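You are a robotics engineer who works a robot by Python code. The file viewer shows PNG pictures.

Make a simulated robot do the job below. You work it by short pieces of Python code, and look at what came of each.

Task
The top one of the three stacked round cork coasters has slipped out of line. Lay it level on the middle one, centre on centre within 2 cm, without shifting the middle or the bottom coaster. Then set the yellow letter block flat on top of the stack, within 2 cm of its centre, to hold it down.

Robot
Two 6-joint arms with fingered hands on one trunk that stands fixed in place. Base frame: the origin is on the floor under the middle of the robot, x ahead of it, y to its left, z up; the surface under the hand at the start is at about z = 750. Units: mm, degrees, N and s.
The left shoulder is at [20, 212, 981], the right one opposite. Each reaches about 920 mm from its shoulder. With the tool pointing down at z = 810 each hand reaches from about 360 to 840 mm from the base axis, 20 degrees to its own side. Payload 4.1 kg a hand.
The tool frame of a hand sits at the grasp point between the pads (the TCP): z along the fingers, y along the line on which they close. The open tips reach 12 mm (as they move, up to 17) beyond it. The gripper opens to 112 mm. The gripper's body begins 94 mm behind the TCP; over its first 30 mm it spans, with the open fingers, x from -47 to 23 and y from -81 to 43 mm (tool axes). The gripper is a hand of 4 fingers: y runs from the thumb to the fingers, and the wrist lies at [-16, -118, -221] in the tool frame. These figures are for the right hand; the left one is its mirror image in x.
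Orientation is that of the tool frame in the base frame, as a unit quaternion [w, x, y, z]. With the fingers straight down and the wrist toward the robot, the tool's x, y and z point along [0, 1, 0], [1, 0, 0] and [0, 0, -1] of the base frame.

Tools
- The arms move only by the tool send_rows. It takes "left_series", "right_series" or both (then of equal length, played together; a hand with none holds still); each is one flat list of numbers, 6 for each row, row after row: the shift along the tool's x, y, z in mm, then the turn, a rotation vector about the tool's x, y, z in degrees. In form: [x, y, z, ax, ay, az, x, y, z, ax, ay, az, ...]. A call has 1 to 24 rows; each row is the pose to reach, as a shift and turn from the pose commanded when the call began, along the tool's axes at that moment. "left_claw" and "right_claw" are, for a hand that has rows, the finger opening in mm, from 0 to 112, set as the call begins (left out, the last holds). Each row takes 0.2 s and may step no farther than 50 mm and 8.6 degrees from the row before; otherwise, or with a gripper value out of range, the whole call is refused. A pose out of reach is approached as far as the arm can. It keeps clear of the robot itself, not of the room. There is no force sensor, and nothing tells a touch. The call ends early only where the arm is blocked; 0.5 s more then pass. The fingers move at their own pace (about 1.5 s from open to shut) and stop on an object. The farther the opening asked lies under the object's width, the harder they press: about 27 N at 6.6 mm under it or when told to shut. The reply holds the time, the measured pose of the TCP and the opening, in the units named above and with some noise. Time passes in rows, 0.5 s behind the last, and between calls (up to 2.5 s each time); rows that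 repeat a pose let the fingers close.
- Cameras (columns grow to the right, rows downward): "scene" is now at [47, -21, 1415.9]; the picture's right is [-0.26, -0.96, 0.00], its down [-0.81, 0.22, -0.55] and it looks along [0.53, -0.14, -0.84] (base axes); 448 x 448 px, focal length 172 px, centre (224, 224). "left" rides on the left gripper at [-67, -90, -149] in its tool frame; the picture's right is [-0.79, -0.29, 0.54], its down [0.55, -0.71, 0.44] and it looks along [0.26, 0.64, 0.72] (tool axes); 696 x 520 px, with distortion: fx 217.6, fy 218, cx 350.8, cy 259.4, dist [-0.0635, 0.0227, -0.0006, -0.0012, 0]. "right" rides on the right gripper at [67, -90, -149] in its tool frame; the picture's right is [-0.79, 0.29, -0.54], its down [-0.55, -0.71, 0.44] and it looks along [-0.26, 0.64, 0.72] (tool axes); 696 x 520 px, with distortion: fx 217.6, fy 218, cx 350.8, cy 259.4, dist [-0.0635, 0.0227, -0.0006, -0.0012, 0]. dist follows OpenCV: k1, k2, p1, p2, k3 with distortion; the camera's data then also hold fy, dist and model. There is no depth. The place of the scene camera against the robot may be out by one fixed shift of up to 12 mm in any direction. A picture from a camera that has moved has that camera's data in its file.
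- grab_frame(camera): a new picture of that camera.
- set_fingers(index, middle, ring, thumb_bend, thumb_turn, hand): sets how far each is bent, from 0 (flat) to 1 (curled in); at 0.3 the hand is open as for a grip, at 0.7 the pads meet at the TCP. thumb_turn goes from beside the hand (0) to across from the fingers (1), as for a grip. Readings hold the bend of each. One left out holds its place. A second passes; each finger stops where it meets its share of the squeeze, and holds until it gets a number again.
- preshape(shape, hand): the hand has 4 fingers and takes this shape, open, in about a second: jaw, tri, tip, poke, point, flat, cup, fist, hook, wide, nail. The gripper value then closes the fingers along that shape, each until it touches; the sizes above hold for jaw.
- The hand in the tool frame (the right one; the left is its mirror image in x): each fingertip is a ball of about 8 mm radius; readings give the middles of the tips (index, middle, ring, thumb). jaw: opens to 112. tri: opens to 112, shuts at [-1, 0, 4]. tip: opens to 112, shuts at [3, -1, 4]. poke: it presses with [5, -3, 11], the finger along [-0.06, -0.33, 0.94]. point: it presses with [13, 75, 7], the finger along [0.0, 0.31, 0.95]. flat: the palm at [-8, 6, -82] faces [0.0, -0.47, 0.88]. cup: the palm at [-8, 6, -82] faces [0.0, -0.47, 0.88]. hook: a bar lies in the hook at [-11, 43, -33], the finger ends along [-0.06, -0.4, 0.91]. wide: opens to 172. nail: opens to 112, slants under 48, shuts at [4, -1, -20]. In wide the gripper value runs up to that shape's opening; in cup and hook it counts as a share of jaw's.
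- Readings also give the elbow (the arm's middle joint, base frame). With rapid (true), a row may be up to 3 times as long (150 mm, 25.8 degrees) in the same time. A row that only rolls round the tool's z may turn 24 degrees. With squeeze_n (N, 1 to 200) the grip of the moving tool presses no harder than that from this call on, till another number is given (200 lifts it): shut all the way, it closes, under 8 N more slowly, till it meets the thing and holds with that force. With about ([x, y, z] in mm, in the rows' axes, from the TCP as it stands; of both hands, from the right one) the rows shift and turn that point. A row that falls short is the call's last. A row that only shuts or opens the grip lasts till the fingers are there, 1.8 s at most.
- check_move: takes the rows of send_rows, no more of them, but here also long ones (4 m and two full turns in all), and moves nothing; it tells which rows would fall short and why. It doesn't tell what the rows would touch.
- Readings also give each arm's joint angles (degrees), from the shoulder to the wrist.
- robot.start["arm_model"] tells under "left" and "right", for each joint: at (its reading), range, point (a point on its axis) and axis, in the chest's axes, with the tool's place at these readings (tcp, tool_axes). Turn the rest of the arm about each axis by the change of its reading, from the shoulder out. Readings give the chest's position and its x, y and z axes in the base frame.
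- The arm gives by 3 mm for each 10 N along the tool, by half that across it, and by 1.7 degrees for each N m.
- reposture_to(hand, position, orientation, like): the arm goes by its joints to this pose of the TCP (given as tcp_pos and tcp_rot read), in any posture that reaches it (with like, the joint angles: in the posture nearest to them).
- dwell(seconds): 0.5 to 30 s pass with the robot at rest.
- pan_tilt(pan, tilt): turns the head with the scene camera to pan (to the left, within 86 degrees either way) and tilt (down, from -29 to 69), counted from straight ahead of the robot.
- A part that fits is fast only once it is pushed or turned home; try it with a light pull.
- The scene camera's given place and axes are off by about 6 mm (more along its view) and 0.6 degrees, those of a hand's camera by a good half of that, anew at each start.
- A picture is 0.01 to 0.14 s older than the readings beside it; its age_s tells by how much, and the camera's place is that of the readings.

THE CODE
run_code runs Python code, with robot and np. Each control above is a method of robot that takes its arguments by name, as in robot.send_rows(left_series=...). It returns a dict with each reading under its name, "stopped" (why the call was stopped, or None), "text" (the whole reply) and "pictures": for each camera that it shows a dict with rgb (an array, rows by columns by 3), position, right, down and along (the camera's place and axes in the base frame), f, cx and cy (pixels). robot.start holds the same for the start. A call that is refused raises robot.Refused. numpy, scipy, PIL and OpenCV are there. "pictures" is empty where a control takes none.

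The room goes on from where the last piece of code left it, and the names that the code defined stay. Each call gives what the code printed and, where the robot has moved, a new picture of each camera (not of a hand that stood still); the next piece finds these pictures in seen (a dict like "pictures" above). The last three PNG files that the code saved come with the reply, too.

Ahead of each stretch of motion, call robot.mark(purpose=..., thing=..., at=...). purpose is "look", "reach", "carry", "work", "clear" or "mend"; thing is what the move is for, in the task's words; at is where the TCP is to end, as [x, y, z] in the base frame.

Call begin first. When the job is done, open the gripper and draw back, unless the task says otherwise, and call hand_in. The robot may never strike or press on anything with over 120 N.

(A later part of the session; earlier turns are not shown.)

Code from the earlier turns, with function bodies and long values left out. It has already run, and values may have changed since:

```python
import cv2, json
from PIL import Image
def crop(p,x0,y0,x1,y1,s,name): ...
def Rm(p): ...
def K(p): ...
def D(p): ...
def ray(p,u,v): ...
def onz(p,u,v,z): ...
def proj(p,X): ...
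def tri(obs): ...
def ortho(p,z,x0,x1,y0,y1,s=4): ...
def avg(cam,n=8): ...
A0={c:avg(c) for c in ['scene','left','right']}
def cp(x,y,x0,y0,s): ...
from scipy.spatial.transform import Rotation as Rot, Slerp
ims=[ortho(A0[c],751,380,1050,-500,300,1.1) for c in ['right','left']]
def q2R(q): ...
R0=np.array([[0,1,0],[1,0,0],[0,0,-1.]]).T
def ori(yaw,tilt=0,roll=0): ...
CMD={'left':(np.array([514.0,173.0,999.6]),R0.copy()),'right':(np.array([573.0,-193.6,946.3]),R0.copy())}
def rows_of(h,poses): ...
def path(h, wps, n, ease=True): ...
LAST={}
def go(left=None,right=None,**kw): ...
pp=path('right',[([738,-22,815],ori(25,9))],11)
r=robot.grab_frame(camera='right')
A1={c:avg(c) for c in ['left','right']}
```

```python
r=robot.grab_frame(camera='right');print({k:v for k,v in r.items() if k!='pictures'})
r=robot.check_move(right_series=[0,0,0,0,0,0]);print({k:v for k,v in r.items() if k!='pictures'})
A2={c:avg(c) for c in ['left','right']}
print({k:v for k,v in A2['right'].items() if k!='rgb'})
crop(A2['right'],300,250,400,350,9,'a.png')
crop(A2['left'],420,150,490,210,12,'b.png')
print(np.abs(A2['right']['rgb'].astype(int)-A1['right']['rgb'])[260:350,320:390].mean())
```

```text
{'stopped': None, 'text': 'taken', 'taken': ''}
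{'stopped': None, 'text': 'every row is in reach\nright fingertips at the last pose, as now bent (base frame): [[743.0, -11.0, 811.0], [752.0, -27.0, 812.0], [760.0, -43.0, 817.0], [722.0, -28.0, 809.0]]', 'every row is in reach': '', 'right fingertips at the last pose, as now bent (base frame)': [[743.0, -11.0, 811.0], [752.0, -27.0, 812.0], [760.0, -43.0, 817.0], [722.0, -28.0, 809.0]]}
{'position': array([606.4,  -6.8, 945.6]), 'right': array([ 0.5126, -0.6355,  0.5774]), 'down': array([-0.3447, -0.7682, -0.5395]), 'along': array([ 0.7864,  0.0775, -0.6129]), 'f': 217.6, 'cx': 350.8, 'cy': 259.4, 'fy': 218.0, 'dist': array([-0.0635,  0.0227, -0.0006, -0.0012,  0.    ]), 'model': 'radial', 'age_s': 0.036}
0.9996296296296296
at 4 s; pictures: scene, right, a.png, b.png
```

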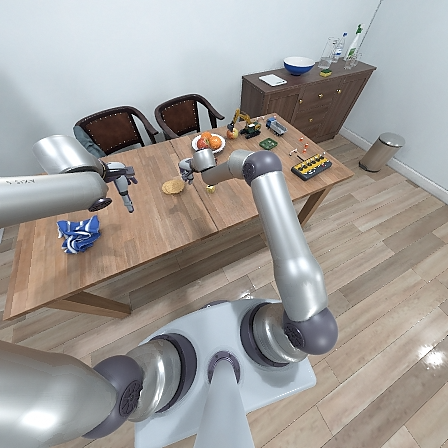

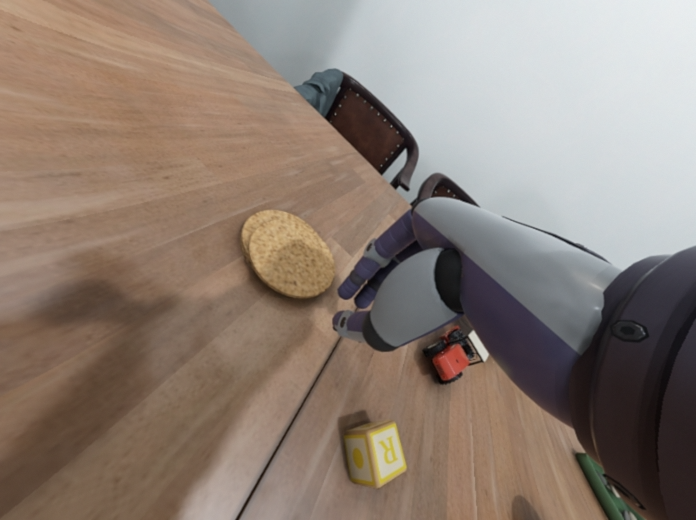

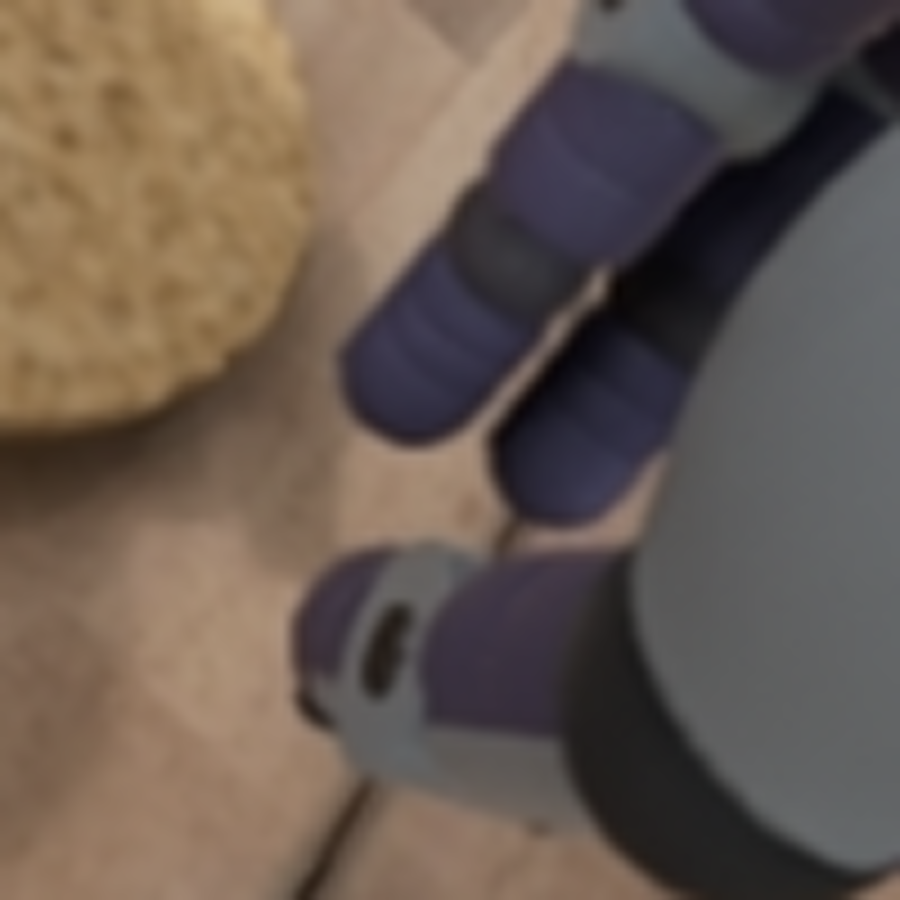

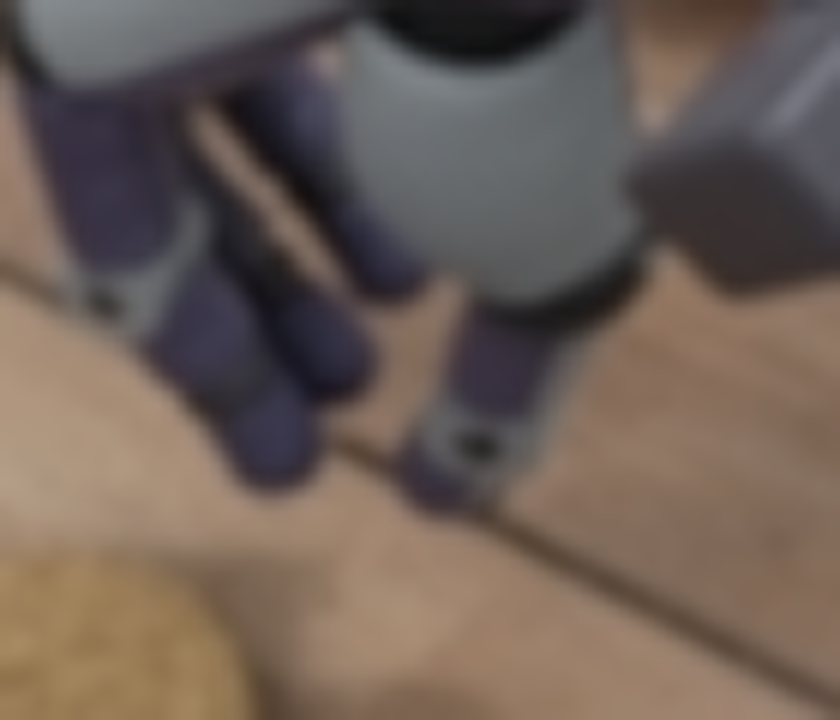

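```python
from scipy.optimize import least_squares
print(CMD['right'][1].T@(A1['right']['position']-CMD['right'][0]), Rm(A1['right'])@CMD['right'][1], Rm(A0['right'])@R0)
def patch(p,c,z,hs,s=1.0):
    g=np.arange(-hs,hs+1e-6,1/s);XX,YY=np.meshgrid(c[0]+g,c[1]+g,indexing='ij')
    uv=proj(p,np.stack([XX.ravel(),YY.ravel(),np.full(XX.size,z)],1)).astype(np.float32)
    im=cv2.remap(p['rgb'].astype(np.float32).mean(2),uv[:,0].reshape(XX.shape),uv[:,1].reshape(XX.shape),cv2.INTER_CUBIC)
    return im,uv
def bp(im,s,a=1.2,b=5):
    im=np.log(np.maximum(im,5));return cv2.GaussianBlur(im,(0,0),a*s)-cv2.GaussianBlur(im,(0,0),b*s)
def match(pa,pb,c,z,hs,sr,s=2,a=1.2,b=5,off=(0,0)):
    m=8
    ia,uva=patch(pa,c,z,hs+m,s);ib,uvb=patch(pb,np.array(c)+off,z,hs+sr+m,s)
    for uv in (uva,uvb):
        if uv.min()<2 or uv[:,0].max()>693 or uv[:,1].max()>517: return None
    k=int(m*s);ia=bp(ia,s,a,b)[k:-k,k:-k];ib=bp(ib,s,a,b)[k:-k,k:-k]
    r=cv2.matchTemplate(ib,ia,cv2.TM_CCOEFF_NORMED);i,j=np.unravel_index(r.argmax(),r.shape)
    if i in (0,r.shape[0]-1) or j in (0,r.shape[1]-1): return None
    H=np.array([[r[i+1,j]+r[i-1,j]-2*r[i,j],(r[i+1,j+1]+r[i-1,j-1]-r[i+1,j-1]-r[i-1,j+1])/4],[0,r[i,j+1]+r[i,j-1]-2*r[i,j]]]);H[1,0]=H[0,1]
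    g=np.array([r[i+1,j]-r[i-1,j],r[i,j+1]-r[i,j-1]])/2
    d=(np.array([i,j])-np.clip(np.linalg.solve(H,g),-1,1))/s-sr+off
    return d,r.max(),-H*s*s
views={'R0':A0['right'],'L0':A0['left'],'R1':A1['right']}
M=[]
for x in range(500,960,35):
  for y in range(-260,300,35):
    if np.hypot(x-770,y-65)<95 or np.hypot(x-705,y+130)<60 or (x>810 and y<-110): continue
    for a,b in (('R0','R1'),('R0','L0'),('R1','L0')):
        m=match(views[a],views[b],(x,y),750,18,10)
        if m and m[1]>0.8 and np.linalg.eigvalsh(m[2])[0]>0.002: M.append((a,b,np.array([x,y,750.]),m,'table'))
print(len(M))
for c in [(765,55),(750,40),(780,40),(750,70),(780,70),(765,30),(765,80),(742,55),(790,55)]:
    for a,b in (('R0','R1'),('R0','L0'),('R1','L0')):
        m=match(views[a],views[b],c,765,13,10,a=1.3,b=3.5)
        if m and m[1]>0.6: M.append((a,b,np.array([*c,765.]),m,'top'))
for a,b,c,m,k in M: print(a,b,c,m[0].round(1),round(float(m[1]),2),np.linalg.eigvalsh(m[2]).round(3),k)
```

```text
] [-3.5 -1.3] 0.84 [0.045 0.145] table
R1 L0 [710. 265. 750.] [-3.3 -2.3] 0.91 [0.02  0.144] table
R0 L0 [ 745. -260.  750.] [-8.5  1.7] 0.94 [0.003 0.185] table
R0 L0 [ 745. -225.  750.] [-5.6  1.9] 0.92 [0.027 0.127] table
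R0 L0 [ 745. -190.  750.] [-5.4  1.4] 0.95 [0.017 0.125] table
R1 L0 [ 745. -190.  750.] [-2.7  2. ] 0.95 [0.018 0.128] table
R1 L0 [745. -85. 750.] [-3.2  1.8] 0.9 [0.024 0.2  ] table
R0 R1 [745. 160. 750.] [-3.4 -2.2] 0.98 [0.073 0.232] table
R0 L0 [745. 160. 750.] [-6.8 -2.5] 0.87 [0.027 0.211] table
R1 L0 [745. 160. 750.] [-3.5 -0.7] 0.86 [0.028 0.195] table
R0 R1 [745. 195. 750.] [-3.4 -2.2] 0.98 [0.043 0.29 ] table
R0 L0 [745. 195. 750.] [-6.9 -3.2] 0.93 [0.02  0.222] table
R1 L0 [745. 195. 750.] [-3.7 -1. ] 0.93 [0.025 0.199] table
R0 R1 [745. 230. 750.] [-3.5 -2.2] 0.97 [0.088 0.185] table
R0 L0 [745. 230. 750.] [-7.3 -3.4] 0.91 [0.044 0.124] table
R1 L0 [745. 230. 750.] [-3.8 -1.5] 0.87 [0.053 0.125] table
R0 R1 [745. 265. 750.] [-3.5 -2.1] 0.89 [0.045 0.182] table
R0 L0 [745. 265. 750.] [-7.3 -4.5] 0.91 [0.031 0.156] table
R1 L0 [745. 265. 750.] [-3.8 -2.2] 0.89 [0.03  0.161] table
R0 L0 [ 780. -260.  750.] [-7.9  1.9] 0.95 [0.005 0.201] table
R0 R1 [ 780. -225.  750.] [-2.9 -0.1] 0.93 [0.033 0.173] table
R0 L0 [ 780. -225.  750.] [-6.   2.3] 0.93 [0.009 0.146] table
R1 L0 [ 780. -225.  750.] [-2.7  2.5] 0.91 [0.02  0.145] table
R0 R1 [ 780. -190.  750.] [-2.9 -0.2] 0.95 [0.03  0.201] table
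R0 L0 [ 780. -190.  750.] [-6.4  1.5] 0.88 [0.011 0.133] table
R1 L0 [ 780. -190.  750.] [-3.1  1.9] 0.85 [0.02  0.139] table
R0 R1 [ 780. -155.  750.] [-3.1 -0.4] 0.9 [0.044 0.159] table
R0 L0 [ 780. -155.  750.] [-6.4  1.4] 0.89 [0.027 0.131] table
R1 L0 [ 780. -155.  750.] [-3.3  1.7] 0.88 [0.026 0.127] table
R0 L0 [ 780. -120.  750.] [-6.4  1.4] 0.93 [0.031 0.179] table
R0 L0 [780. -85. 750.] [-6.7  0.8] 0.95 [0.021 0.221] table
R0 R1 [780. 160. 750.] [-3.4 -2.1] 0.97 [0.028 0.266] table
R0 L0 [780. 160. 750.] [-7.7 -2.7] 0.94 [0.01  0.137] table
R1 L0 [780. 160. 750.] [-4.1 -0.2] 0.89 [0.016 0.12 ] table
R0 R1 [780. 195. 750.] [-3.5 -2.2] 0.98 [0.064 0.163] table
R0 L0 [780. 195. 750.] [-7.8 -3.2] 0.93 [0.029 0.108] table
R1 L0 [780. 195. 750.] [-4.4 -1. ] 0.91 [0.031 0.115] table
R0 R1 [780. 230. 750.] [-3.7 -2.4] 0.93 [0.058 0.138] table
R0 R1 [780. 265. 750.] [-3.8 -2.2] 0.93 [0.036 0.163] table
R0 L0 [815. -85. 750.] [-6.5  0.8] 0.93 [0.023 0.17 ] table
R0 R1 [815. 160. 750.] [-3.4 -2.1] 0.98 [0.035 0.261] table
R0 L0 [815. 160. 750.] [-7.8 -2.8] 0.92 [0.014 0.188] table
R1 L0 [815. 160. 750.] [-4.2 -0.5] 0.9 [0.012 0.178] table
R0 R1 [815. 195. 750.] [-3.8 -2.1] 0.92 [0.053 0.198] table
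R0 L0 [815. 195. 750.] [-8.5 -3.7] 0.85 [0.029 0.127] table
R1 L0 [815. 195. 750.] [-4.5 -1.6] 0.83 [0.037 0.133] table
R0 R1 [815. 230. 750.] [-3.9 -2.1] 0.89 [0.035 0.148] table
R0 R1 [815. 265. 750.] [-3.6 -2.4] 0.97 [0.015 0.135] table
R0 L0 [850. -85. 750.] [-7.7  1. ] 0.93 [0.015 0.136] table
R0 L0 [850. -50. 750.] [-6.1  0.1] 0.92 [0.005 0.232] table
R0 R1 [850. 125. 750.] [-3.8 -2. ] 0.98 [0.045 0.2  ] table
R1 L0 [850. 125. 750.] [-5.  -0.3] 0.9 [0.008 0.185] table
R0 R1 [850. 160. 750.] [-3.8 -2.2] 0.92 [0.026 0.125] table
R0 L0 [850. 160. 750.] [-8.7 -2.7] 0.92 [0.014 0.098] table
R1 L0 [850. 160. 750.] [-5.1 -0.6] 0.9 [0.019 0.103] table
R0 R1 [850. 195. 750.] [-3.8 -2.2] 0.82 [0.034 0.209] table
R0 L0 [850. 195. 750.] [-9.1 -3.5] 0.8 [0.021 0.124] table
R0 R1 [850. 230. 750.] [-4.1 -2.2] 0.89 [0.047 0.149] table
R0 R1 [850. 265. 750.] [-3.9 -2.2] 0.98 [0.015 0.109] table
R0 L0 [885. -85. 750.] [-8.2  0.7] 0.91 [0.015 0.129] table
R0 L0 [885. -50. 750.] [-7.5  0.5] 0.93 [0.006 0.098] table
R0 L0 [885.  20. 750.] [-7.7 -0.5] 0.96 [0.012 0.081] table
R0 R1 [885.  55. 750.] [-4.2 -1.9] 0.97 [0.028 0.157] table
R0 L0 [885.  55. 750.] [-7.7 -1.3] 0.91 [0.016 0.109] table
R1 L0 [885.  55. 750.] [-4.   0.4] 0.89 [0.016 0.138] table
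R0 R1 [885.  90. 750.] [-4.6 -2.1] 0.96 [0.022 0.172] table
R1 L0 [885.  90. 750.] [-5.3  0.5] 0.91 [0.014 0.169] table
R0 R1 [885. 125. 750.] [-3.9 -1.7] 0.87 [0.023 0.16 ] table
R0 L0 [885. 125. 750.] [-9.4 -2.2] 0.91 [0.017 0.099] table
R0 R1 [885. 160. 750.] [-3.8 -1.9] 0.95 [0.012 0.172] table
R1 L0 [885. 160. 750.] [-6.2 -1.1] 0.91 [0.005 0.133] table
R0 R1 [885. 195. 750.] [-3.8 -2. ] 0.96 [0.022 0.152] table
R1 L0 [885. 195. 750.] [-6.1 -1.5] 0.9 [0.012 0.124] table
R0 R1 [885. 230. 750.] [-4.  -2.4] 0.96 [0.025 0.167] table
R0 R1 [885. 265. 750.] [-4.  -2.3] 0.93 [0.046 0.16 ] table
R0 L0 [920. -85. 750.] [-8.1  1.6] 0.87 [0.016 0.151] table
R0 L0 [920. -50. 750.] [-8.8  0.8] 0.89 [0.01 0.1 ] table
R0 L0 [920.  20. 750.] [-9.  -0.7] 0.97 [0.003 0.128] table
R0 R1 [920.  55. 750.] [-4.7 -2. ] 0.94 [0.009 0.154] table
R0 L0 [920.  55. 750.] [-9.3 -0.7] 0.95 [0.006 0.139] table
R1 L0 [920.  55. 750.] [-5.1  0.9] 0.89 [0.007 0.135] table
R0 R1 [920.  90. 750.] [-4.7 -2.1] 0.96 [0.012 0.185] table
R1 L0 [920.  90. 750.] [-5.   0.6] 0.93 [0.008 0.156] table
R0 R1 [920. 125. 750.] [-4.5 -2. ] 0.89 [0.025 0.172] table
R0 R1 [920. 160. 750.] [-4.2 -2.1] 0.94 [0.012 0.15 ] table
R1 L0 [920. 160. 750.] [-6.4 -1.5] 0.9 [0.006 0.123] table
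R0 R1 [920. 195. 750.] [-4.8 -2.5] 0.91 [0.022 0.175] table
R1 L0 [920. 195. 750.] [-5.2 -0.8] 0.82 [0.01  0.109] table
R0 R1 [920. 230. 750.] [-4.5 -2.3] 0.97 [0.011 0.165] table
R0 L0 [920. 230. 750.] [-10.   -4.2] 0.95 [0.006 0.124] table
R1 L0 [920. 230. 750.] [-6.1 -2. ] 0.91 [0.007 0.127] table
R0 R1 [920. 265. 750.] [-4.5 -2.3] 0.95 [0.026 0.195] table
R0 L0 [955. -85. 750.] [-9.1  1.7] 0.97 [0.004 0.116] table
R0 R1 [955.  55. 750.] [-4.8 -1.5] 0.96 [0.01  0.216] table
R0 L0 [955.  55. 750.] [-10.   -0.8] 0.94 [0.006 0.137] table
R1 L0 [955.  55. 750.] [-5.   0.9] 0.88 [0.005 0.124] table
R0 R1 [955.  90. 750.] [-5.  -1.8] 0.95 [0.009 0.208] table
R1 L0 [955.  90. 750.] [-7.5  0.2] 0.87 [0.004 0.153] table
R0 R1 [955. 125. 750.] [-4.2 -2.1] 0.96 [0.009 0.143] table
R1 L0 [955. 125. 750.] [-6.1 -0.3] 0.91 [0.005 0.095] table
R0 R1 [955. 160. 750.] [-5.4 -1.9] 0.92 [0.015 0.166] table
R1 L0 [955. 160. 750.] [-4.5 -1.3] 0.88 [0.004 0.116] table
R0 R1 [955. 195. 750.] [-4.5 -2.2] 0.95 [0.008 0.148] table
R1 L0 [955. 195. 750.] [-6.4 -1.2] 0.91 [0.004 0.103] table
R0 R1 [955. 230. 750.] [-3.6 -1.9] 0.92 [0.011 0.214] table
R1 L0 [955. 230. 750.] [-8.5 -2.6] 0.85 [0.006 0.163] table
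R0 R1 [955. 265. 750.] [-4.5 -2.3] 0.97 [0.022 0.161] table
R0 R1 [765.  55. 765.] [-3.2 -2.6] 0.93 [0.198 0.231] top
R0 L0 [765.  55. 765.] [-7. -3.] 0.94 [0.133 0.206] top
R1 L0 [765.  55. 765.] [-3.8 -0.6] 0.87 [0.124 0.175] top
R0 R1 [750.  40. 765.] [-3.3 -2.6] 0.96 [0.169 0.205] top
R0 L0 [750.  40. 765.] [-6.3 -2.6] 0.96 [0.107 0.203] top
R1 L0 [750.  40. 765.] [-3.2 -0.1] 0.86 [0.112 0.206] top
R0 R1 [780.  40. 765.] [-3.2 -2.5] 0.95 [0.141 0.217] top
R0 L0 [780.  40. 765.] [-7.1 -2.7] 0.95 [0.103 0.178] top
R1 L0 [780.  40. 765.] [-3.9 -0.3] 0.87 [0.12  0.187] top
R0 R1 [750.  70. 765.] [-3.2 -2.4] 0.87 [0.127 0.262] top
R0 L0 [750.  70. 765.] [-6.6 -3.3] 0.92 [0.101 0.231] top
R1 L0 [750.  70. 765.] [-3.3 -0.8] 0.8 [0.105 0.206] top
R0 R1 [780.  70. 765.] [-3.4 -2.2] 0.88 [0.159 0.182] top
R0 L0 [780.  70. 765.] [-7.2 -3.3] 0.91 [0.123 0.166] top
R1 L0 [780.  70. 765.] [-3.7 -1.1] 0.82 [0.101 0.151] top
R0 R1 [765.  30. 765.] [-3.2 -2.6] 0.95 [0.187 0.232] top
R0 L0 [765.  30. 765.] [-6.7 -2.6] 0.92 [0.146 0.18 ] top
R1 L0 [765.  30. 765.] [-3.7  0. ] 0.84 [0.146 0.169] top
R0 R1 [765.  80. 765.] [-3.4 -2.3] 0.89 [0.117 0.22 ] top
R0 L0 [765.  80. 765.] [-6.8 -3.4] 0.93 [0.11  0.202] top
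R1 L0 [765.  80. 765.] [-3.9 -1.5] 0.83 [0.095 0.182] top
R0 R1 [742.  55. 765.] [-3.3 -2.4] 0.87 [0.166 0.213] top
R0 L0 [742.  55. 765.] [-6.2 -3. ] 0.93 [0.126 0.184] top
R1 L0 [742.  55. 765.] [-3.  -0.8] 0.76 [0.123 0.187] top
R0 R1 [790.  55. 765.] [-3.3 -2.5] 0.91 [0.121 0.23 ] top
R0 L0 [790.  55. 765.] [-7.3 -2.9] 0.9 [0.093 0.194] top
R1 L0 [790.  55. 765.] [-4.  -0.5] 0.78 [0.106 0.163] top
at 4 s; pictures: none, as the robot has not moved
```

```python
print(CMD['right'][1].T@(A1['right']['position']-CMD['right'][0]), Rm(A1['right'])@CMD['right'][1], Rm(A0['right'])@R0)
OBS=[]
for a,b,c,m,k in M:
    ua=proj(views[a],c)[0];ub=proj(views[b],c+np.r_[m[0],0])[0]
    w,V=np.linalg.eigh(m[2]);W=np.diag(np.sqrt(np.clip(w,0,0.15)/0.15)/0.3)@V.T
    OBS.append((a,b,ua,ub,W,k))
def corr(p,e,n=None):
    q=dict(p);R=Rm(p);e=np.array(e)+(0 if n is None else np.array(n))
    q['position']=p['position']+R.T@e[:3]
    R2=Rot.from_rotvec(e[3:],degrees=True).as_matrix()@R
    q['right'],q['down'],q['along']=R2;return q
def nrm(p,uv):
    return cv2.undistortPointsIter(np.array(uv,float).reshape(-1,1,2),K(p),D(p),None,None,(3,50,1e-9))[:,0]
def prep(OBS): return [(a,b,np.r_[nrm(views[a],ua)[0],1],np.r_[nrm(views[b],ub)[0],1],W,k) for a,b,ua,ub,W,k in OBS]
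PO=prep(OBS)
def hit(p,n,z):
    d=n@Rm(p);return p['position']+d*(z-p['position'][2])/d[2]
# fingertips
tipsR1=np.array([[743,-11,811],[752,-27,812.]])
F=[('R1',tipsR1[0],cp(412,377,300,250,9),0.8),('R1',tipsR1[1],cp(563,458,300,250,9),0.8),
   ('L0',tipsR1[0],cp(273,447,420,150,12),0.6),('L0',tipsR1[1],cp(328,358,420,150,12),0.6)]
for v,X,uv,s in F: print(v,proj(views[v],X)[0]-uv)
def unpack(x):
    vs={}
    for i,k in enumerate(views): vs[k]=corr(views[k],x[0:6] if k[0]=='R' else x[6:12],x[14+6*i:20+6*i])
    return vs
def res(x,useF=True):
    vs=unpack(x);r=[]
    for a,b,na,nb,W,k in PO:
        z=x[12] if k=='table' else x[13]
        e=W@(hit(vs[a],na,z)-hit(vs[b],nb,z))[:2]
        r+=list(e/np.sqrt(np.sqrt(1+e@e/4)))
    if useF:
        for v,X,uv,s in F: r+=list((proj(vs[v],X)[0]-uv)/s)
    sg=np.array([2,2,3,.25,.25,.25])
    r+=list(x[:6]/sg)+list(x[6:12]/sg)+list(x[14:]/np.tile([.3,.3,.3,.05,.05,.05],len(views)))
    return np.array(r)
x0=np.zeros(14+6*len(views));x0[12]=750;x0[13]=763
for uf in (False,True):
    s=least_squares(res,x0,args=(uf,));C=np.linalg.inv(s.jac.T@s.jac)
    print(s.cost,len(s.fun));print(s.x.round(2));print(np.sqrt(np.diag(C))[:14].round(2))
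vs=unpack(s.x)
for v,X,uv,sg in F: print(v,proj(vs[v],X)[0]-uv)
print(tri([(vs['R1'],*F[0][2]),(vs['L0'],*F[2][2])]),tri([(vs['R1'],*F[1][2]),(vs['L0'],*F[3][2])]))
X1=s.x.copy()
```

```text
[  69.39244161  -91.02664076 -146.64514898] [[-0.79259272  0.28391165 -0.53963018]
 [-0.55054913 -0.71361278  0.43319978]
 [-0.26210815  0.64041666  0.72197191]] [[-0.793   0.2861 -0.5378]
 [-0.5518 -0.7116  0.4349]
 [-0.2582  0.6417  0.7222]]
R1 [-0.30071694  0.96500791]
R1 [0.18488034 0.68910989]
L0 [ 1.10543722 -0.83910628]
L0 [ 0.93277273 -1.06369761]
47.37431773920661 434
[-2.2000e-01  6.6000e-01  1.9600e+00  1.9000e-01 -5.0000e-02  2.1000e-01
  5.8000e-01 -1.9900e+00  9.2000e-01 -1.0000e-01  1.0000e-02  5.0000e-02
  7.4878e+02  7.6665e+02 -7.0000e-02  1.5000e-01  1.0000e-02  0.0000e+00
  1.0000e-02  5.0000e-02  1.0000e-02 -4.0000e-02  1.0000e-02 -0.0000e+00
  0.0000e+00  0.0000e+00  7.0000e-02 -1.4000e-01  1.0000e-02  0.0000e+00
 -1.0000e-02 -4.0000e-02]
[1.4  1.23 1.52 0.1  0.09 0.11 1.07 1.21 1.45 0.1  0.11 0.12 1.97 1.95]
49.98088905220085 442
[-5.5000e-01  8.4000e-01  1.2500e+00  2.2000e-01 -7.0000e-02  2.1000e-01
  6.6000e-01 -1.5500e+00  6.8000e-01 -1.2000e-01 -3.0000e-02  4.0000e-02
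  7.4923e+02  7.6707e+02 -9.0000e-02  2.2000e-01  8.0000e-02  1.0000e-02
  1.0000e-02  5.0000e-02  1.0000e-02 -3.0000e-02  1.0000e-02 -0.0000e+00
 -0.0000e+00  0.0000e+00  8.0000e-02 -2.0000e-01 -7.0000e-02  0.0000e+00
 -1.0000e-02 -4.0000e-02]
[0.55 0.55 1.27 0.08 0.07 0.08 0.85 0.65 1.04 0.08 0.09 0.1  1.34 1.31]
R1 [-0.17126192 -0.43037964]
R1 [ 0.37095065 -0.60197362]
L0 [0.80113124 0.42997555]
L0 [0.63199642 0.20278255]
(array([747.96122937, -11.65736943, 806.99911149]), [array([ 0.72, -0.41]), array([0.16, 0.35])]) (array([757.7805129 , -28.20941892, 806.70110193]), [array([ 0.63, -0.24]), array([0.08, 0.31])])
at 4 s; pictures: none, as the robot has not moved
```

```python
def edgefit(p,c,R,z,angs,w=5):
    pts=[]
    im=p['rgb'].astype(np.float32)
    f=(im[...,1]-im[...,2])/(im.sum(2)+1)   # yellowness
    rr=np.arange(R-w,R+w,0.2)
    for a in np.radians(angs):
        X=np.stack([c[0]+rr*np.cos(a),c[1]+rr*np.sin(a),np.full(len(rr),z)],1)
        uv=proj(p,X).astype(np.float32)
        v=cv2.remap(f,uv[:,0][None],uv[:,1][None],cv2.INTER_CUBIC)[0]
        g=-np.gradient(cv2.GaussianBlur(v[None],(0,0),3)[0]);pts.append(X[g.argmax(),:2])
    return np.array(pts)
def draw(p,circs,x0,y0,x1,y1,s,name,pts=[]):
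    im=cv2.resize(p['rgb'][y0:y1,x0:x1],None,fx=s,fy=s,interpolation=cv2.INTER_CUBIC)
    for c,R,z,col in circs:
        a=np.radians(np.arange(0,360,5));uv=proj(p,np.stack([c[0]+R*np.cos(a),c[1]+R*np.sin(a),np.full(len(a),z)],1))
        for u,v in uv: cv2.circle(im,(int(round((u-x0+.5)*s-.5)),int(round((v-y0+.5)*s-.5))),1,col,-1)
    for X in pts:
        u,v=proj(p,X)[0];cv2.circle(im,(int(round((u-x0+.5)*s-.5)),int(round((v-y0+.5)*s-.5))),3,(255,0,255),-1)
    Image.fromarray(im).save(name)
def cfit(pts,R=None):
    f=lambda x:np.hypot(*(pts-x[:2]).T)-(x[2] if R is None else R)
    s=least_squares(f,np.r_[pts.mean(0),50],loss='soft_l1',f_scale=.4);return s.x.round(1),np.abs(s.fun).mean().round(2)
for k in ['R1','R0','L0']:
    p=vs[k]
    t=edgefit(p,(766,54),50,767.1,np.arange(-120,0,4));m=edgefit(p,(770,72),50,761.1,np.arange(20,115,3))
    print(k,'top',cfit(t),cfit(t,50),'mid',cfit(m),cfit(m,50))
Image.fromarray(ortho(vs['R1'],767.1,690,850,-20,140,6)).save('b.png')
```

```text
R1 top (array([761.8,  55.1,  53.7]), np.float64(0.56)) (array([763.4,  51.3,  50. ]), np.float64(0.81)) mid (array([772.9,  75.9,  46.9]), np.float64(1.31)) (array([771.9,  72.6,  50. ]), np.float64(1.37))
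R0 top (array([769.9,  45.9,  44. ]), np.float64(1.54)) (array([765.7,  50.9,  50. ]), np.float64(1.77)) mid (array([772.4,  74. ,  49.2]), np.float64(1.24)) (array([772.2,  73.1,  50. ]), np.float64(1.24))
L0 top (array([764.2,  58. ,  55.7]), np.float64(1.08)) (array([766.9,  52.3,  50. ]), np.float64(1.27)) mid (array([772.5,  76.8,  48. ]), np.float64(0.73)) (array([771.8,  74.7,  50. ]), np.float64(0.75))
at 4 s; pictures: b.png
```

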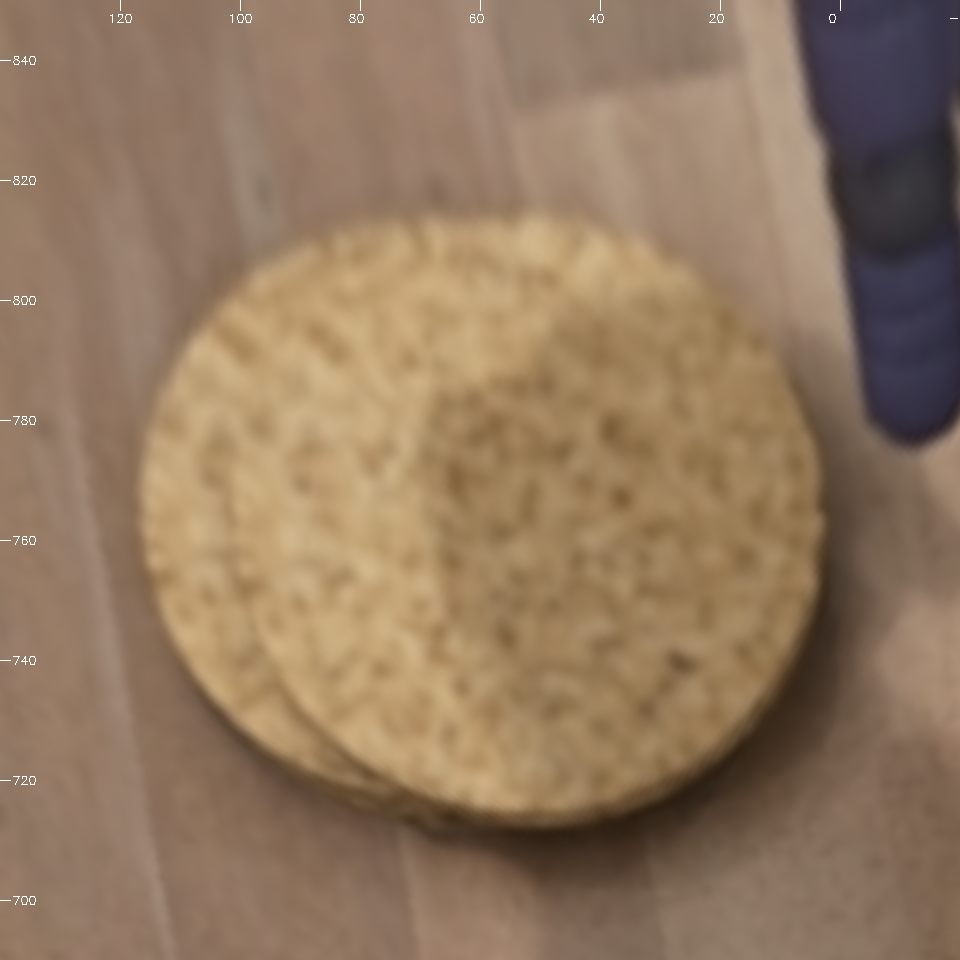

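```python
CT=np.array([764.7,52.2]);CM=np.array([771.5,71.5]);RC=49.6
cs=[(CT,RC,767.1,(255,0,0)),(CM,RC,761.1,(0,0,255)),(CM,RC,749.3,(0,255,0))]
draw(vs['R1'],cs,230,200,345,310,8,'a.png')
draw(vs['R0'],cs,165,130,255,205,10,'b.png')
draw(vs['L0'],cs,380,185,450,250,12,'c.png')
```

```text
at 4 s; pictures: a.png, b.png, c.png
```

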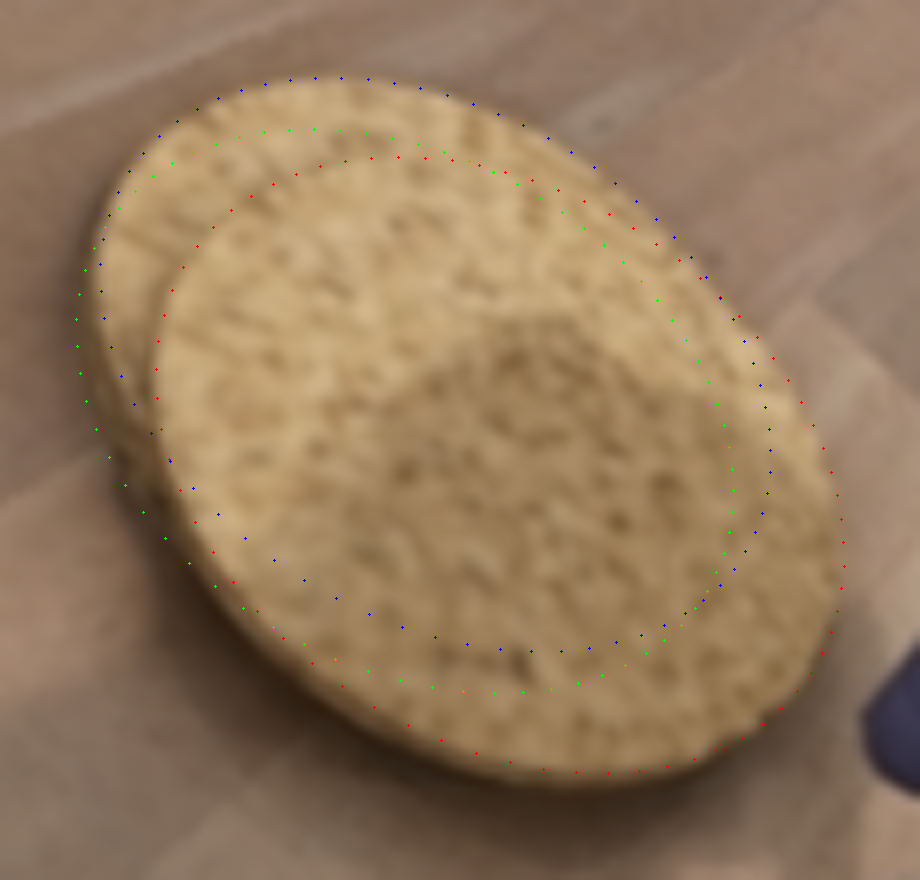

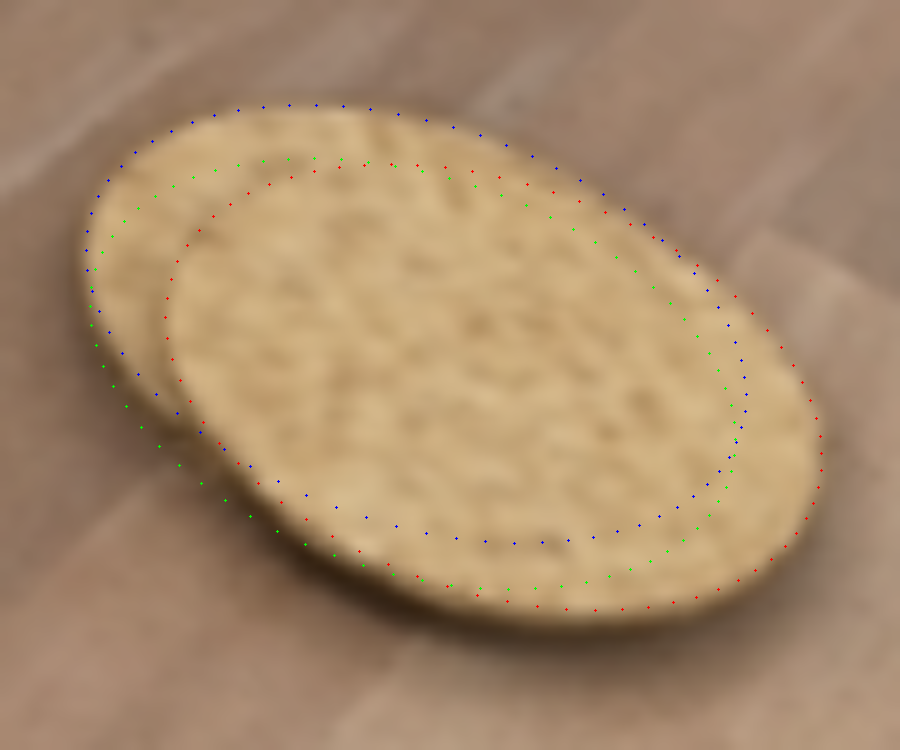

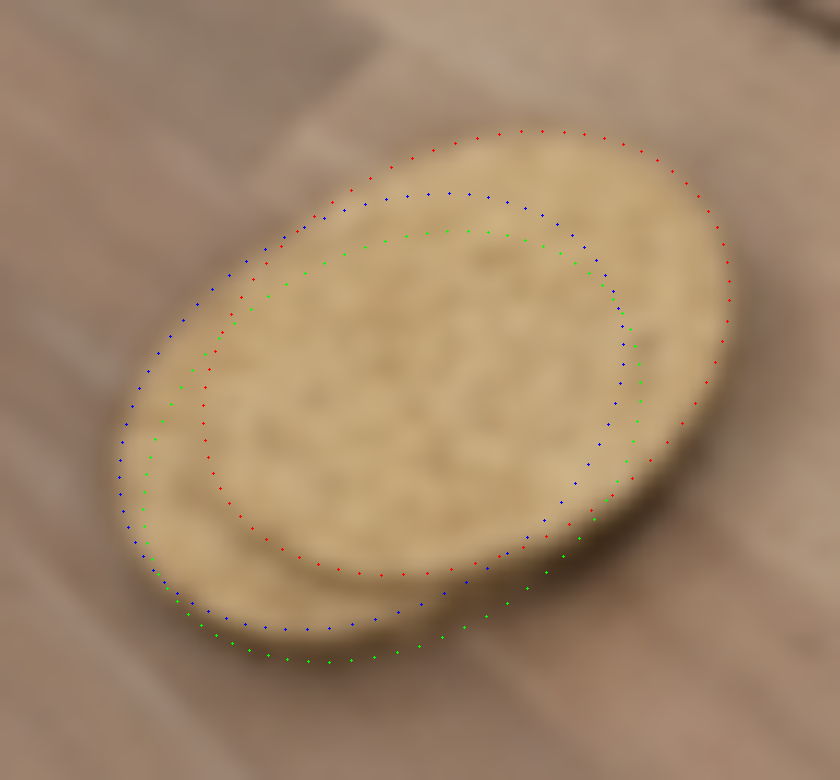

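```python
u=(CM-CT)/np.linalg.norm(CM-CT)
Rr=ori(25,9); off=Rr@np.array([7.2,9.5,4.3])
tip0=np.r_[CT-u*(RC+8+8),767.2]
tgt=tip0-off; print(tip0,tgt)
robot.mark(purpose='reach',thing='top cork coaster',at=[float(v) for v in tgt.round()])
r=go(right=path('right',[(tgt,Rr)],5))
A3={c:avg(c) for c in ['left','right']}
print(robot.check_move(right_series=[0]*6)['text'])
v3=corr(A3['right'],X1[:6]);l3=corr(A3['left'],X1[6:12],X1[20:26])
draw(v3,cs,230,160,400,340,5,'a.png')
draw(l3,cs,380,165,480,250,9,'b.png')
```

```text
[742.90054111  -9.6719936  767.2       ] [736.82982665 -20.44713527 769.96093245]
stopped None t 5.3
right cmd [736.8 -20.4 770. ] meas [736.5 -20.1 769.3] dR [-0.19  0.15 -0.19] w 2.4 [-5.5, 66.1, 0.0, 74.4, -138.5, 1.7, 111.2]
 tips [[743.0, -9.7, 766.6], [750.8, -25.9, 766.0], [757.6, -42.6, 770.9], [728.4, -24.3, 764.6]] [[6.7, 9.7, 4.2], [-11.3, 9.9, 4.9], [-29.3, 9.8, -0.1], [-0.4, -9.7, 3.3]]
every row is in reach
right fingertips at the last pose, as now bent (base frame): [[742.0, -10.0, 767.0], [751.0, -26.0, 766.0], [758.0, -42.0, 771.0], [728.0, -24.0, 765.0]]
at 5 s; pictures: scene, right, a.png, b.png
```

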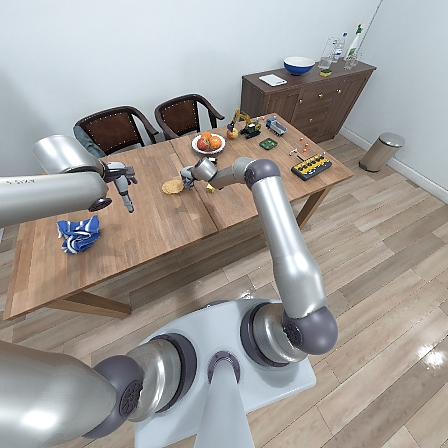

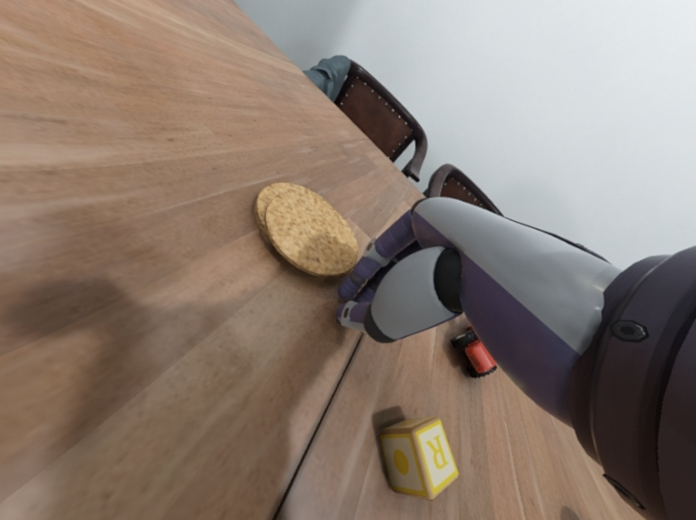

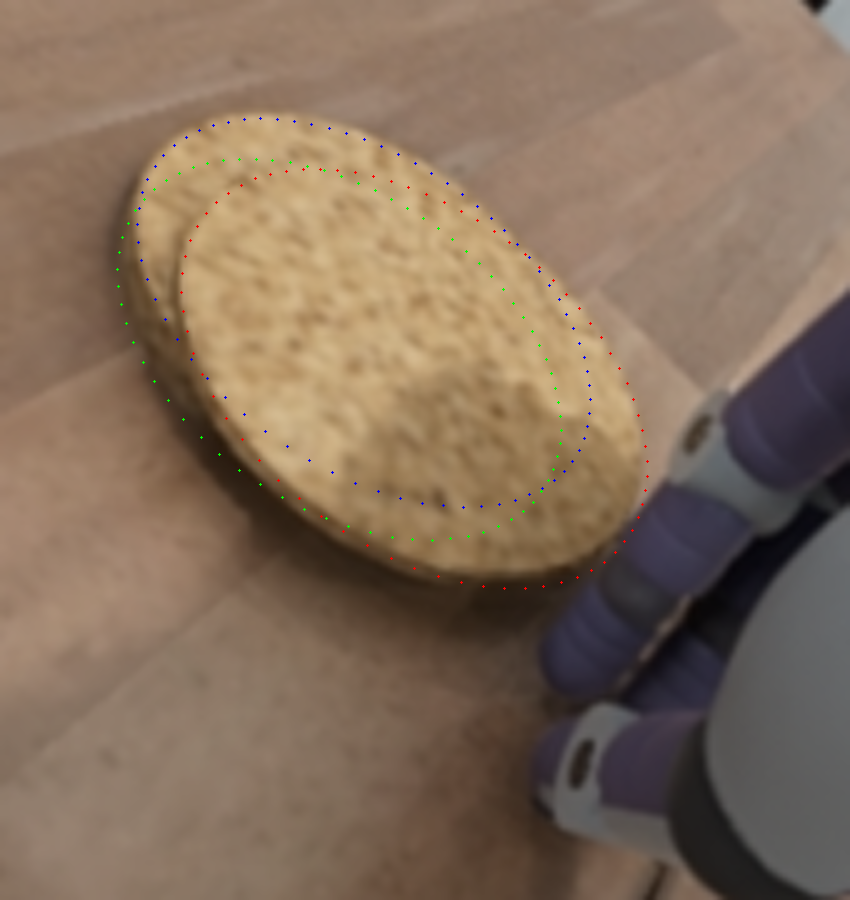

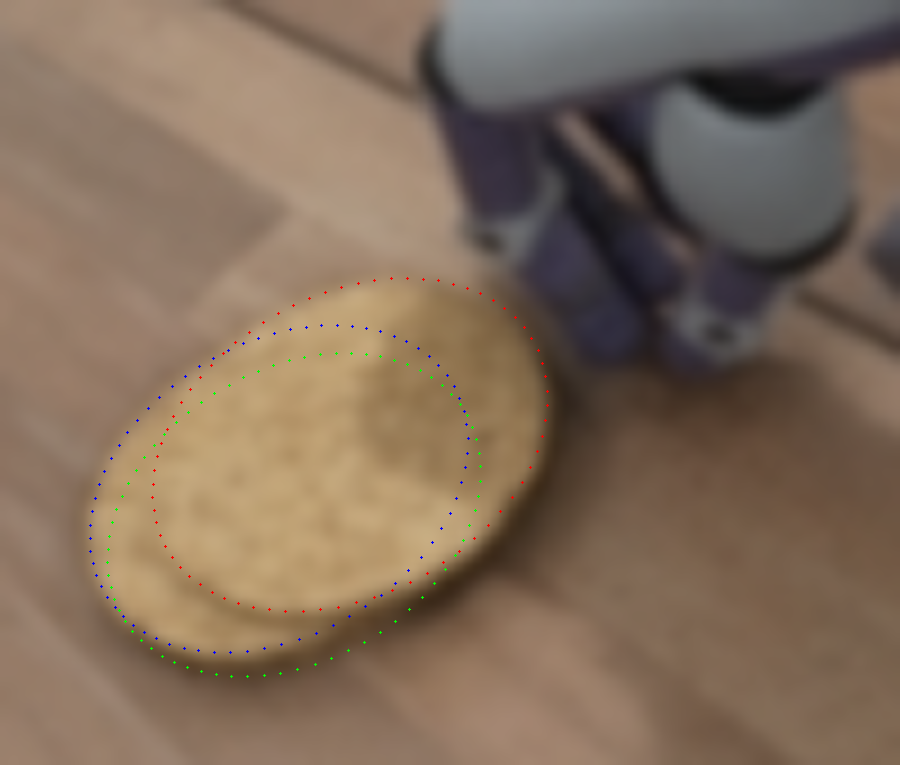

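```python
views['R3']=A3['right']
for x in range(570,960,35):
  for y in range(-260,300,35):
    if np.hypot(x-770,y-65)<95 or np.hypot(x-705,y+130)<60 or (x>700 and y<10): continue
    for a,b in (('R0','R3'),('R1','R3')):
        m=match(views[a],views[b],(x,y),750,18,10)
        if m and m[1]>0.85 and np.linalg.eigvalsh(m[2])[0]>0.004: M.append((a,b,np.array([x,y,750.]),m,'table'))
for c in [(765,55),(750,40),(780,40),(750,70),(780,70),(765,30),(765,80),(742,55),(790,55)]:
    for a,b in (('R0','R3'),('R1','R3')):
        m=match(views[a],views[b],c,765,13,10,a=1.3,b=3.5)
        if m and m[1]>0.6: M.append((a,b,np.array([*c,765.]),m,'top'));print(a,b,c,m[0].round(1),m[1])
OBS=[]
for a,b,c,m,k in M:
    ua=proj(views[a],c)[0];ub=proj(views[b],c+np.r_[m[0],0])[0]
    w,V=np.linalg.eigh(m[2]);W=np.diag(np.sqrt(np.clip(w,0,0.15)/0.15)/0.3)@V.T
    OBS.append((a,b,ua,ub,W,k))
PO=prep(OBS)
x0=np.r_[X1,np.zeros(6)]
s=least_squares(res,x0);print(s.cost,len(s.fun),s.x.round(2).tolist())
X2=s.x.copy();vs=unpack(X2)
for a,b,ua,ub,W,k in OBS:
    if k=='top' and (a,b) in (('R0','L0'),('R1','R3'),('R0','R3')): print(a,b,tri([(vs[a],*ua),(vs[b],*ub)])[0].round(1))
Image.fromarray(ortho(vs['R3'],X2[13],690,850,-20,140,6)).save('a.png')
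Image.fromarray(ortho(vs['R1'],X2[13],690,850,-20,140,6)).save('b.png')
```

```text
R0 R3 (765, 55) [-0.5 -0.2] 0.7575528
R1 R3 (765, 55) [2.9 2.3] 0.82483643
R0 R3 (750, 40) [-0.7 -0.6] 0.91823
R1 R3 (750, 40) [2.6 1.9] 0.92452437
R0 R3 (780, 40) [-0.5 -0.6] 0.8662072
R1 R3 (780, 40) [2.9 2. ] 0.8739561
R0 R3 (750, 70) [-0.6 -0.2] 0.9553313
R1 R3 (750, 70) [2.7 2.2] 0.9017928
R0 R3 (780, 70) [-0.3 -0.1] 0.9131405
R1 R3 (780, 70) [3.2 2.3] 0.88088876
R0 R3 (765, 30) [-0.5 -0.7] 0.9423075
R1 R3 (765, 30) [2.8 1.9] 0.9721853
R0 R3 (765, 80) [-0.5 -0. ] 0.95508534
R1 R3 (765, 80) [2.8 2.2] 0.91354024
R0 R3 (742, 55) [-0.8 -0.2] 0.8445529
R1 R3 (742, 55) [2.5 2.2] 0.8407583
R0 R3 (790, 55) [-0.3 -0.5] 0.89631623
R1 R3 (790, 55) [3.1 2. ] 0.87046397
75.91138787788167 662 [-0.62, 1.28, 0.35, 0.26, -0.12, 0.16, 0.23, -1.13, -0.28, -0.14, -0.01, 0.0, 749.2, 767.11, -0.05, 0.15, 0.14, -0.04, 0.03, 0.05, 0.01, -0.03, -0.0, -0.01, -0.0, 0.0, 0.02, -0.8, 0.36, -0.04, 0.01, -0.03, 0.01, 0.68, -0.5, 0.1, -0.05, -0.01]
R0 L0 [758.7  50.4 767.1]
R0 L0 [744.3  35.8 766.9]
R0 L0 [773.5  35.7 767. ]
R0 L0 [744.   65.1 767.1]
R0 L0 [773.3  65.  767.2]
R0 L0 [758.9  25.9 767.1]
R0 L0 [758.8  75.  767.1]
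R0 L0 [736.3  50.5 767.1]
R0 L0 [783.4  50.4 767. ]
R0 R3 [759.   50.6 766.8]
R1 R3 [761.5  52.7 767.6]
R0 R3 [744.2  35.7 767. ]
R1 R3 [747.3  38.1 767.1]
R0 R3 [773.8  35.7 766.8]
R1 R3 [776.8  38.1 767. ]
R0 R3 [743.7  65.  767.5]
R1 R3 [747.1  67.4 767.3]
R0 R3 [773.4  65.1 767.2]
R1 R3 [776.2  67.2 767.6]
R0 R3 [758.9  25.9 767.1]
R1 R3 [761.9  28.3 767.2]
R0 R3 [758.6  74.9 767.2]
R1 R3 [762.2  77.3 766.9]
R0 R3 [736.6  50.7 766.7]
R1 R3 [739.2  52.8 767.3]
R0 R3 [783.2  50.2 767.2]
R1 R3 [786.5  52.7 767.1]
at 5 s; pictures: a.png, b.png
```

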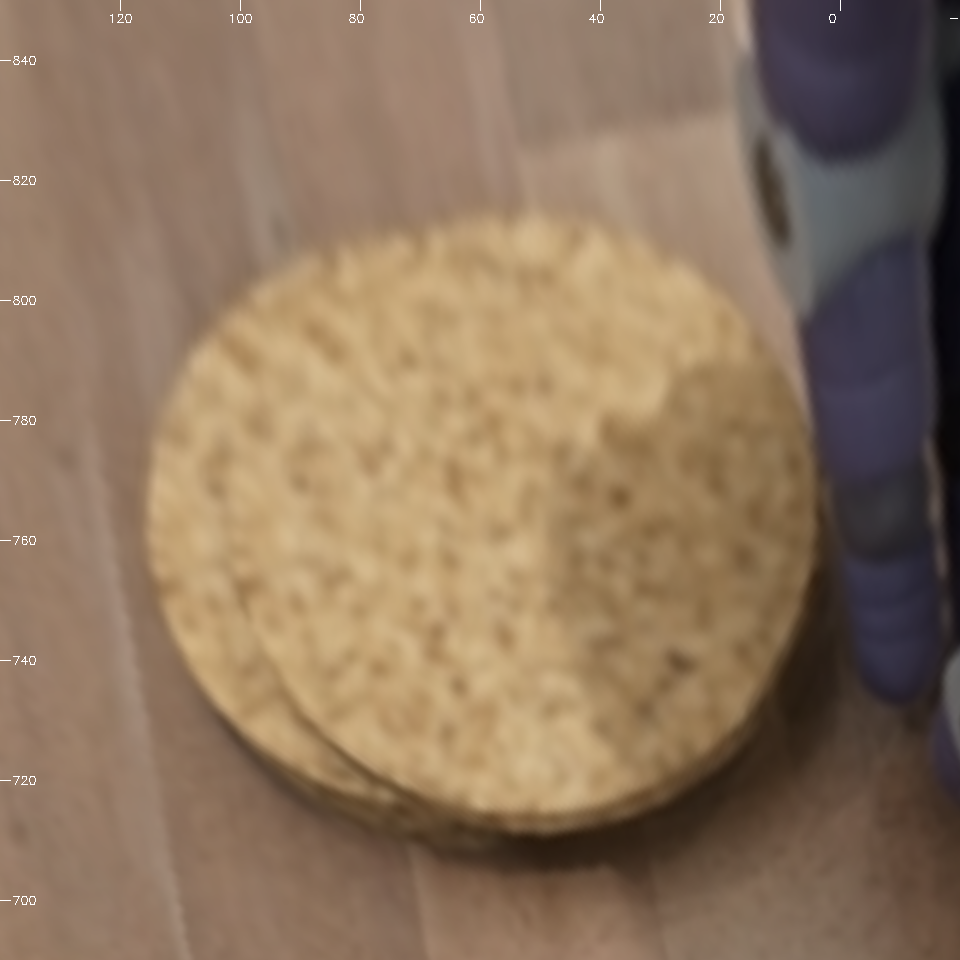

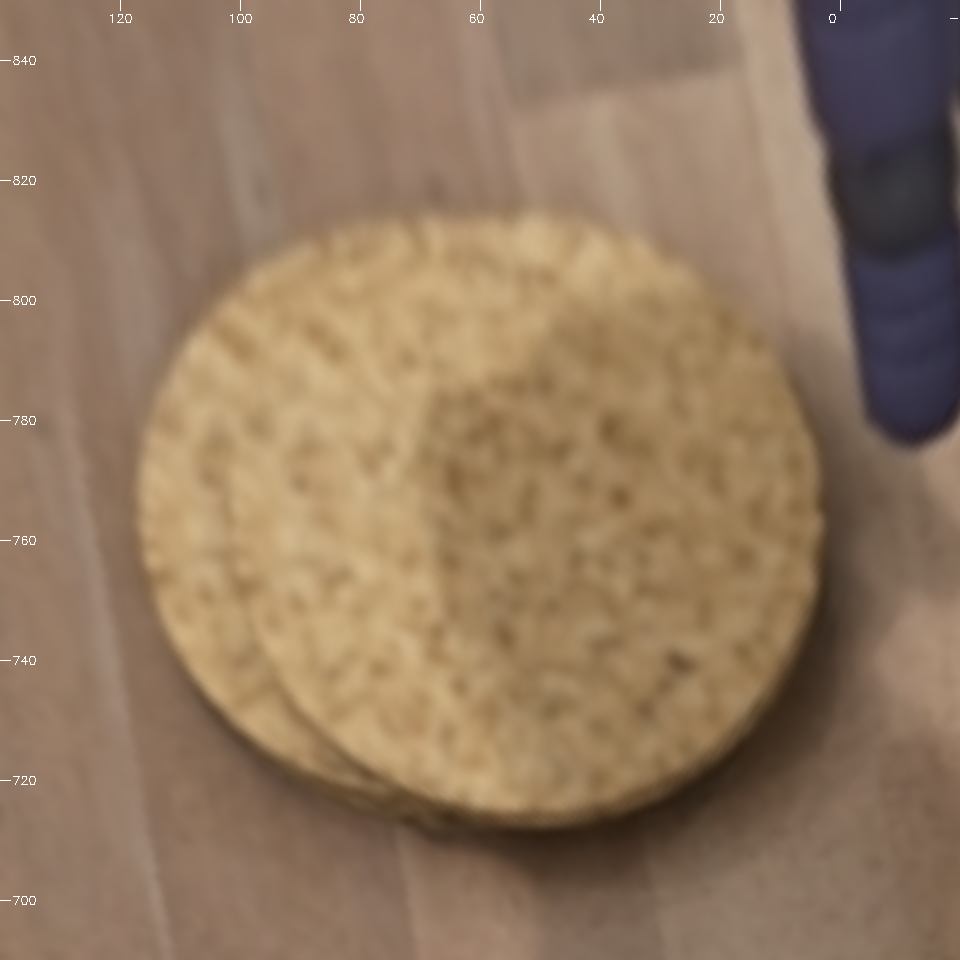

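```python
tgt=CMD['right'][0]+np.r_[u*27.5,0]
robot.mark(purpose='work',thing='top cork coaster',at=[float(v) for v in tgt.round()])
r=go(right=path('right',[(tgt,Rr)],8))
A4={c:avg(c) for c in ['left','right']}
v4=corr(A4['right'],X2[:6]);l4=corr(A4['left'],X2[6:12],X2[20:26])
cs2=[(CM,RC,767.1,(255,0,0)),(CM,RC,761.1,(0,0,255)),(CM,RC,749.3,(0,255,0))]
draw(v4,cs2,240,170,400,340,6,'a.png')
draw(l4,cs2,380,175,470,250,10,'b.png')
Image.fromarray(ortho(v4,767.1,690,850,-10,150,6)).save('c.png')
```

```text
stopped None t 7.1
right cmd [746.    5.5 770. ] meas [745.7   6.4 769.7] dR [-0.03  0.19 -0.18] w 2.4 [-9.7, 68.6, 0.0, 72.6, -114.6, 4.1, 90.6]
 tips [[752.2, 16.8, 767.0], [760.0, 0.6, 766.4], [766.8, -16.1, 771.3], [737.6, 2.2, 765.0]] [[6.7, 9.7, 4.2], [-11.3, 9.9, 4.9], [-29.3, 9.8, -0.1], [-0.4, -9.7, 3.3]]
at 7 s; pictures: scene, right, a.png, b.png, c.png
```

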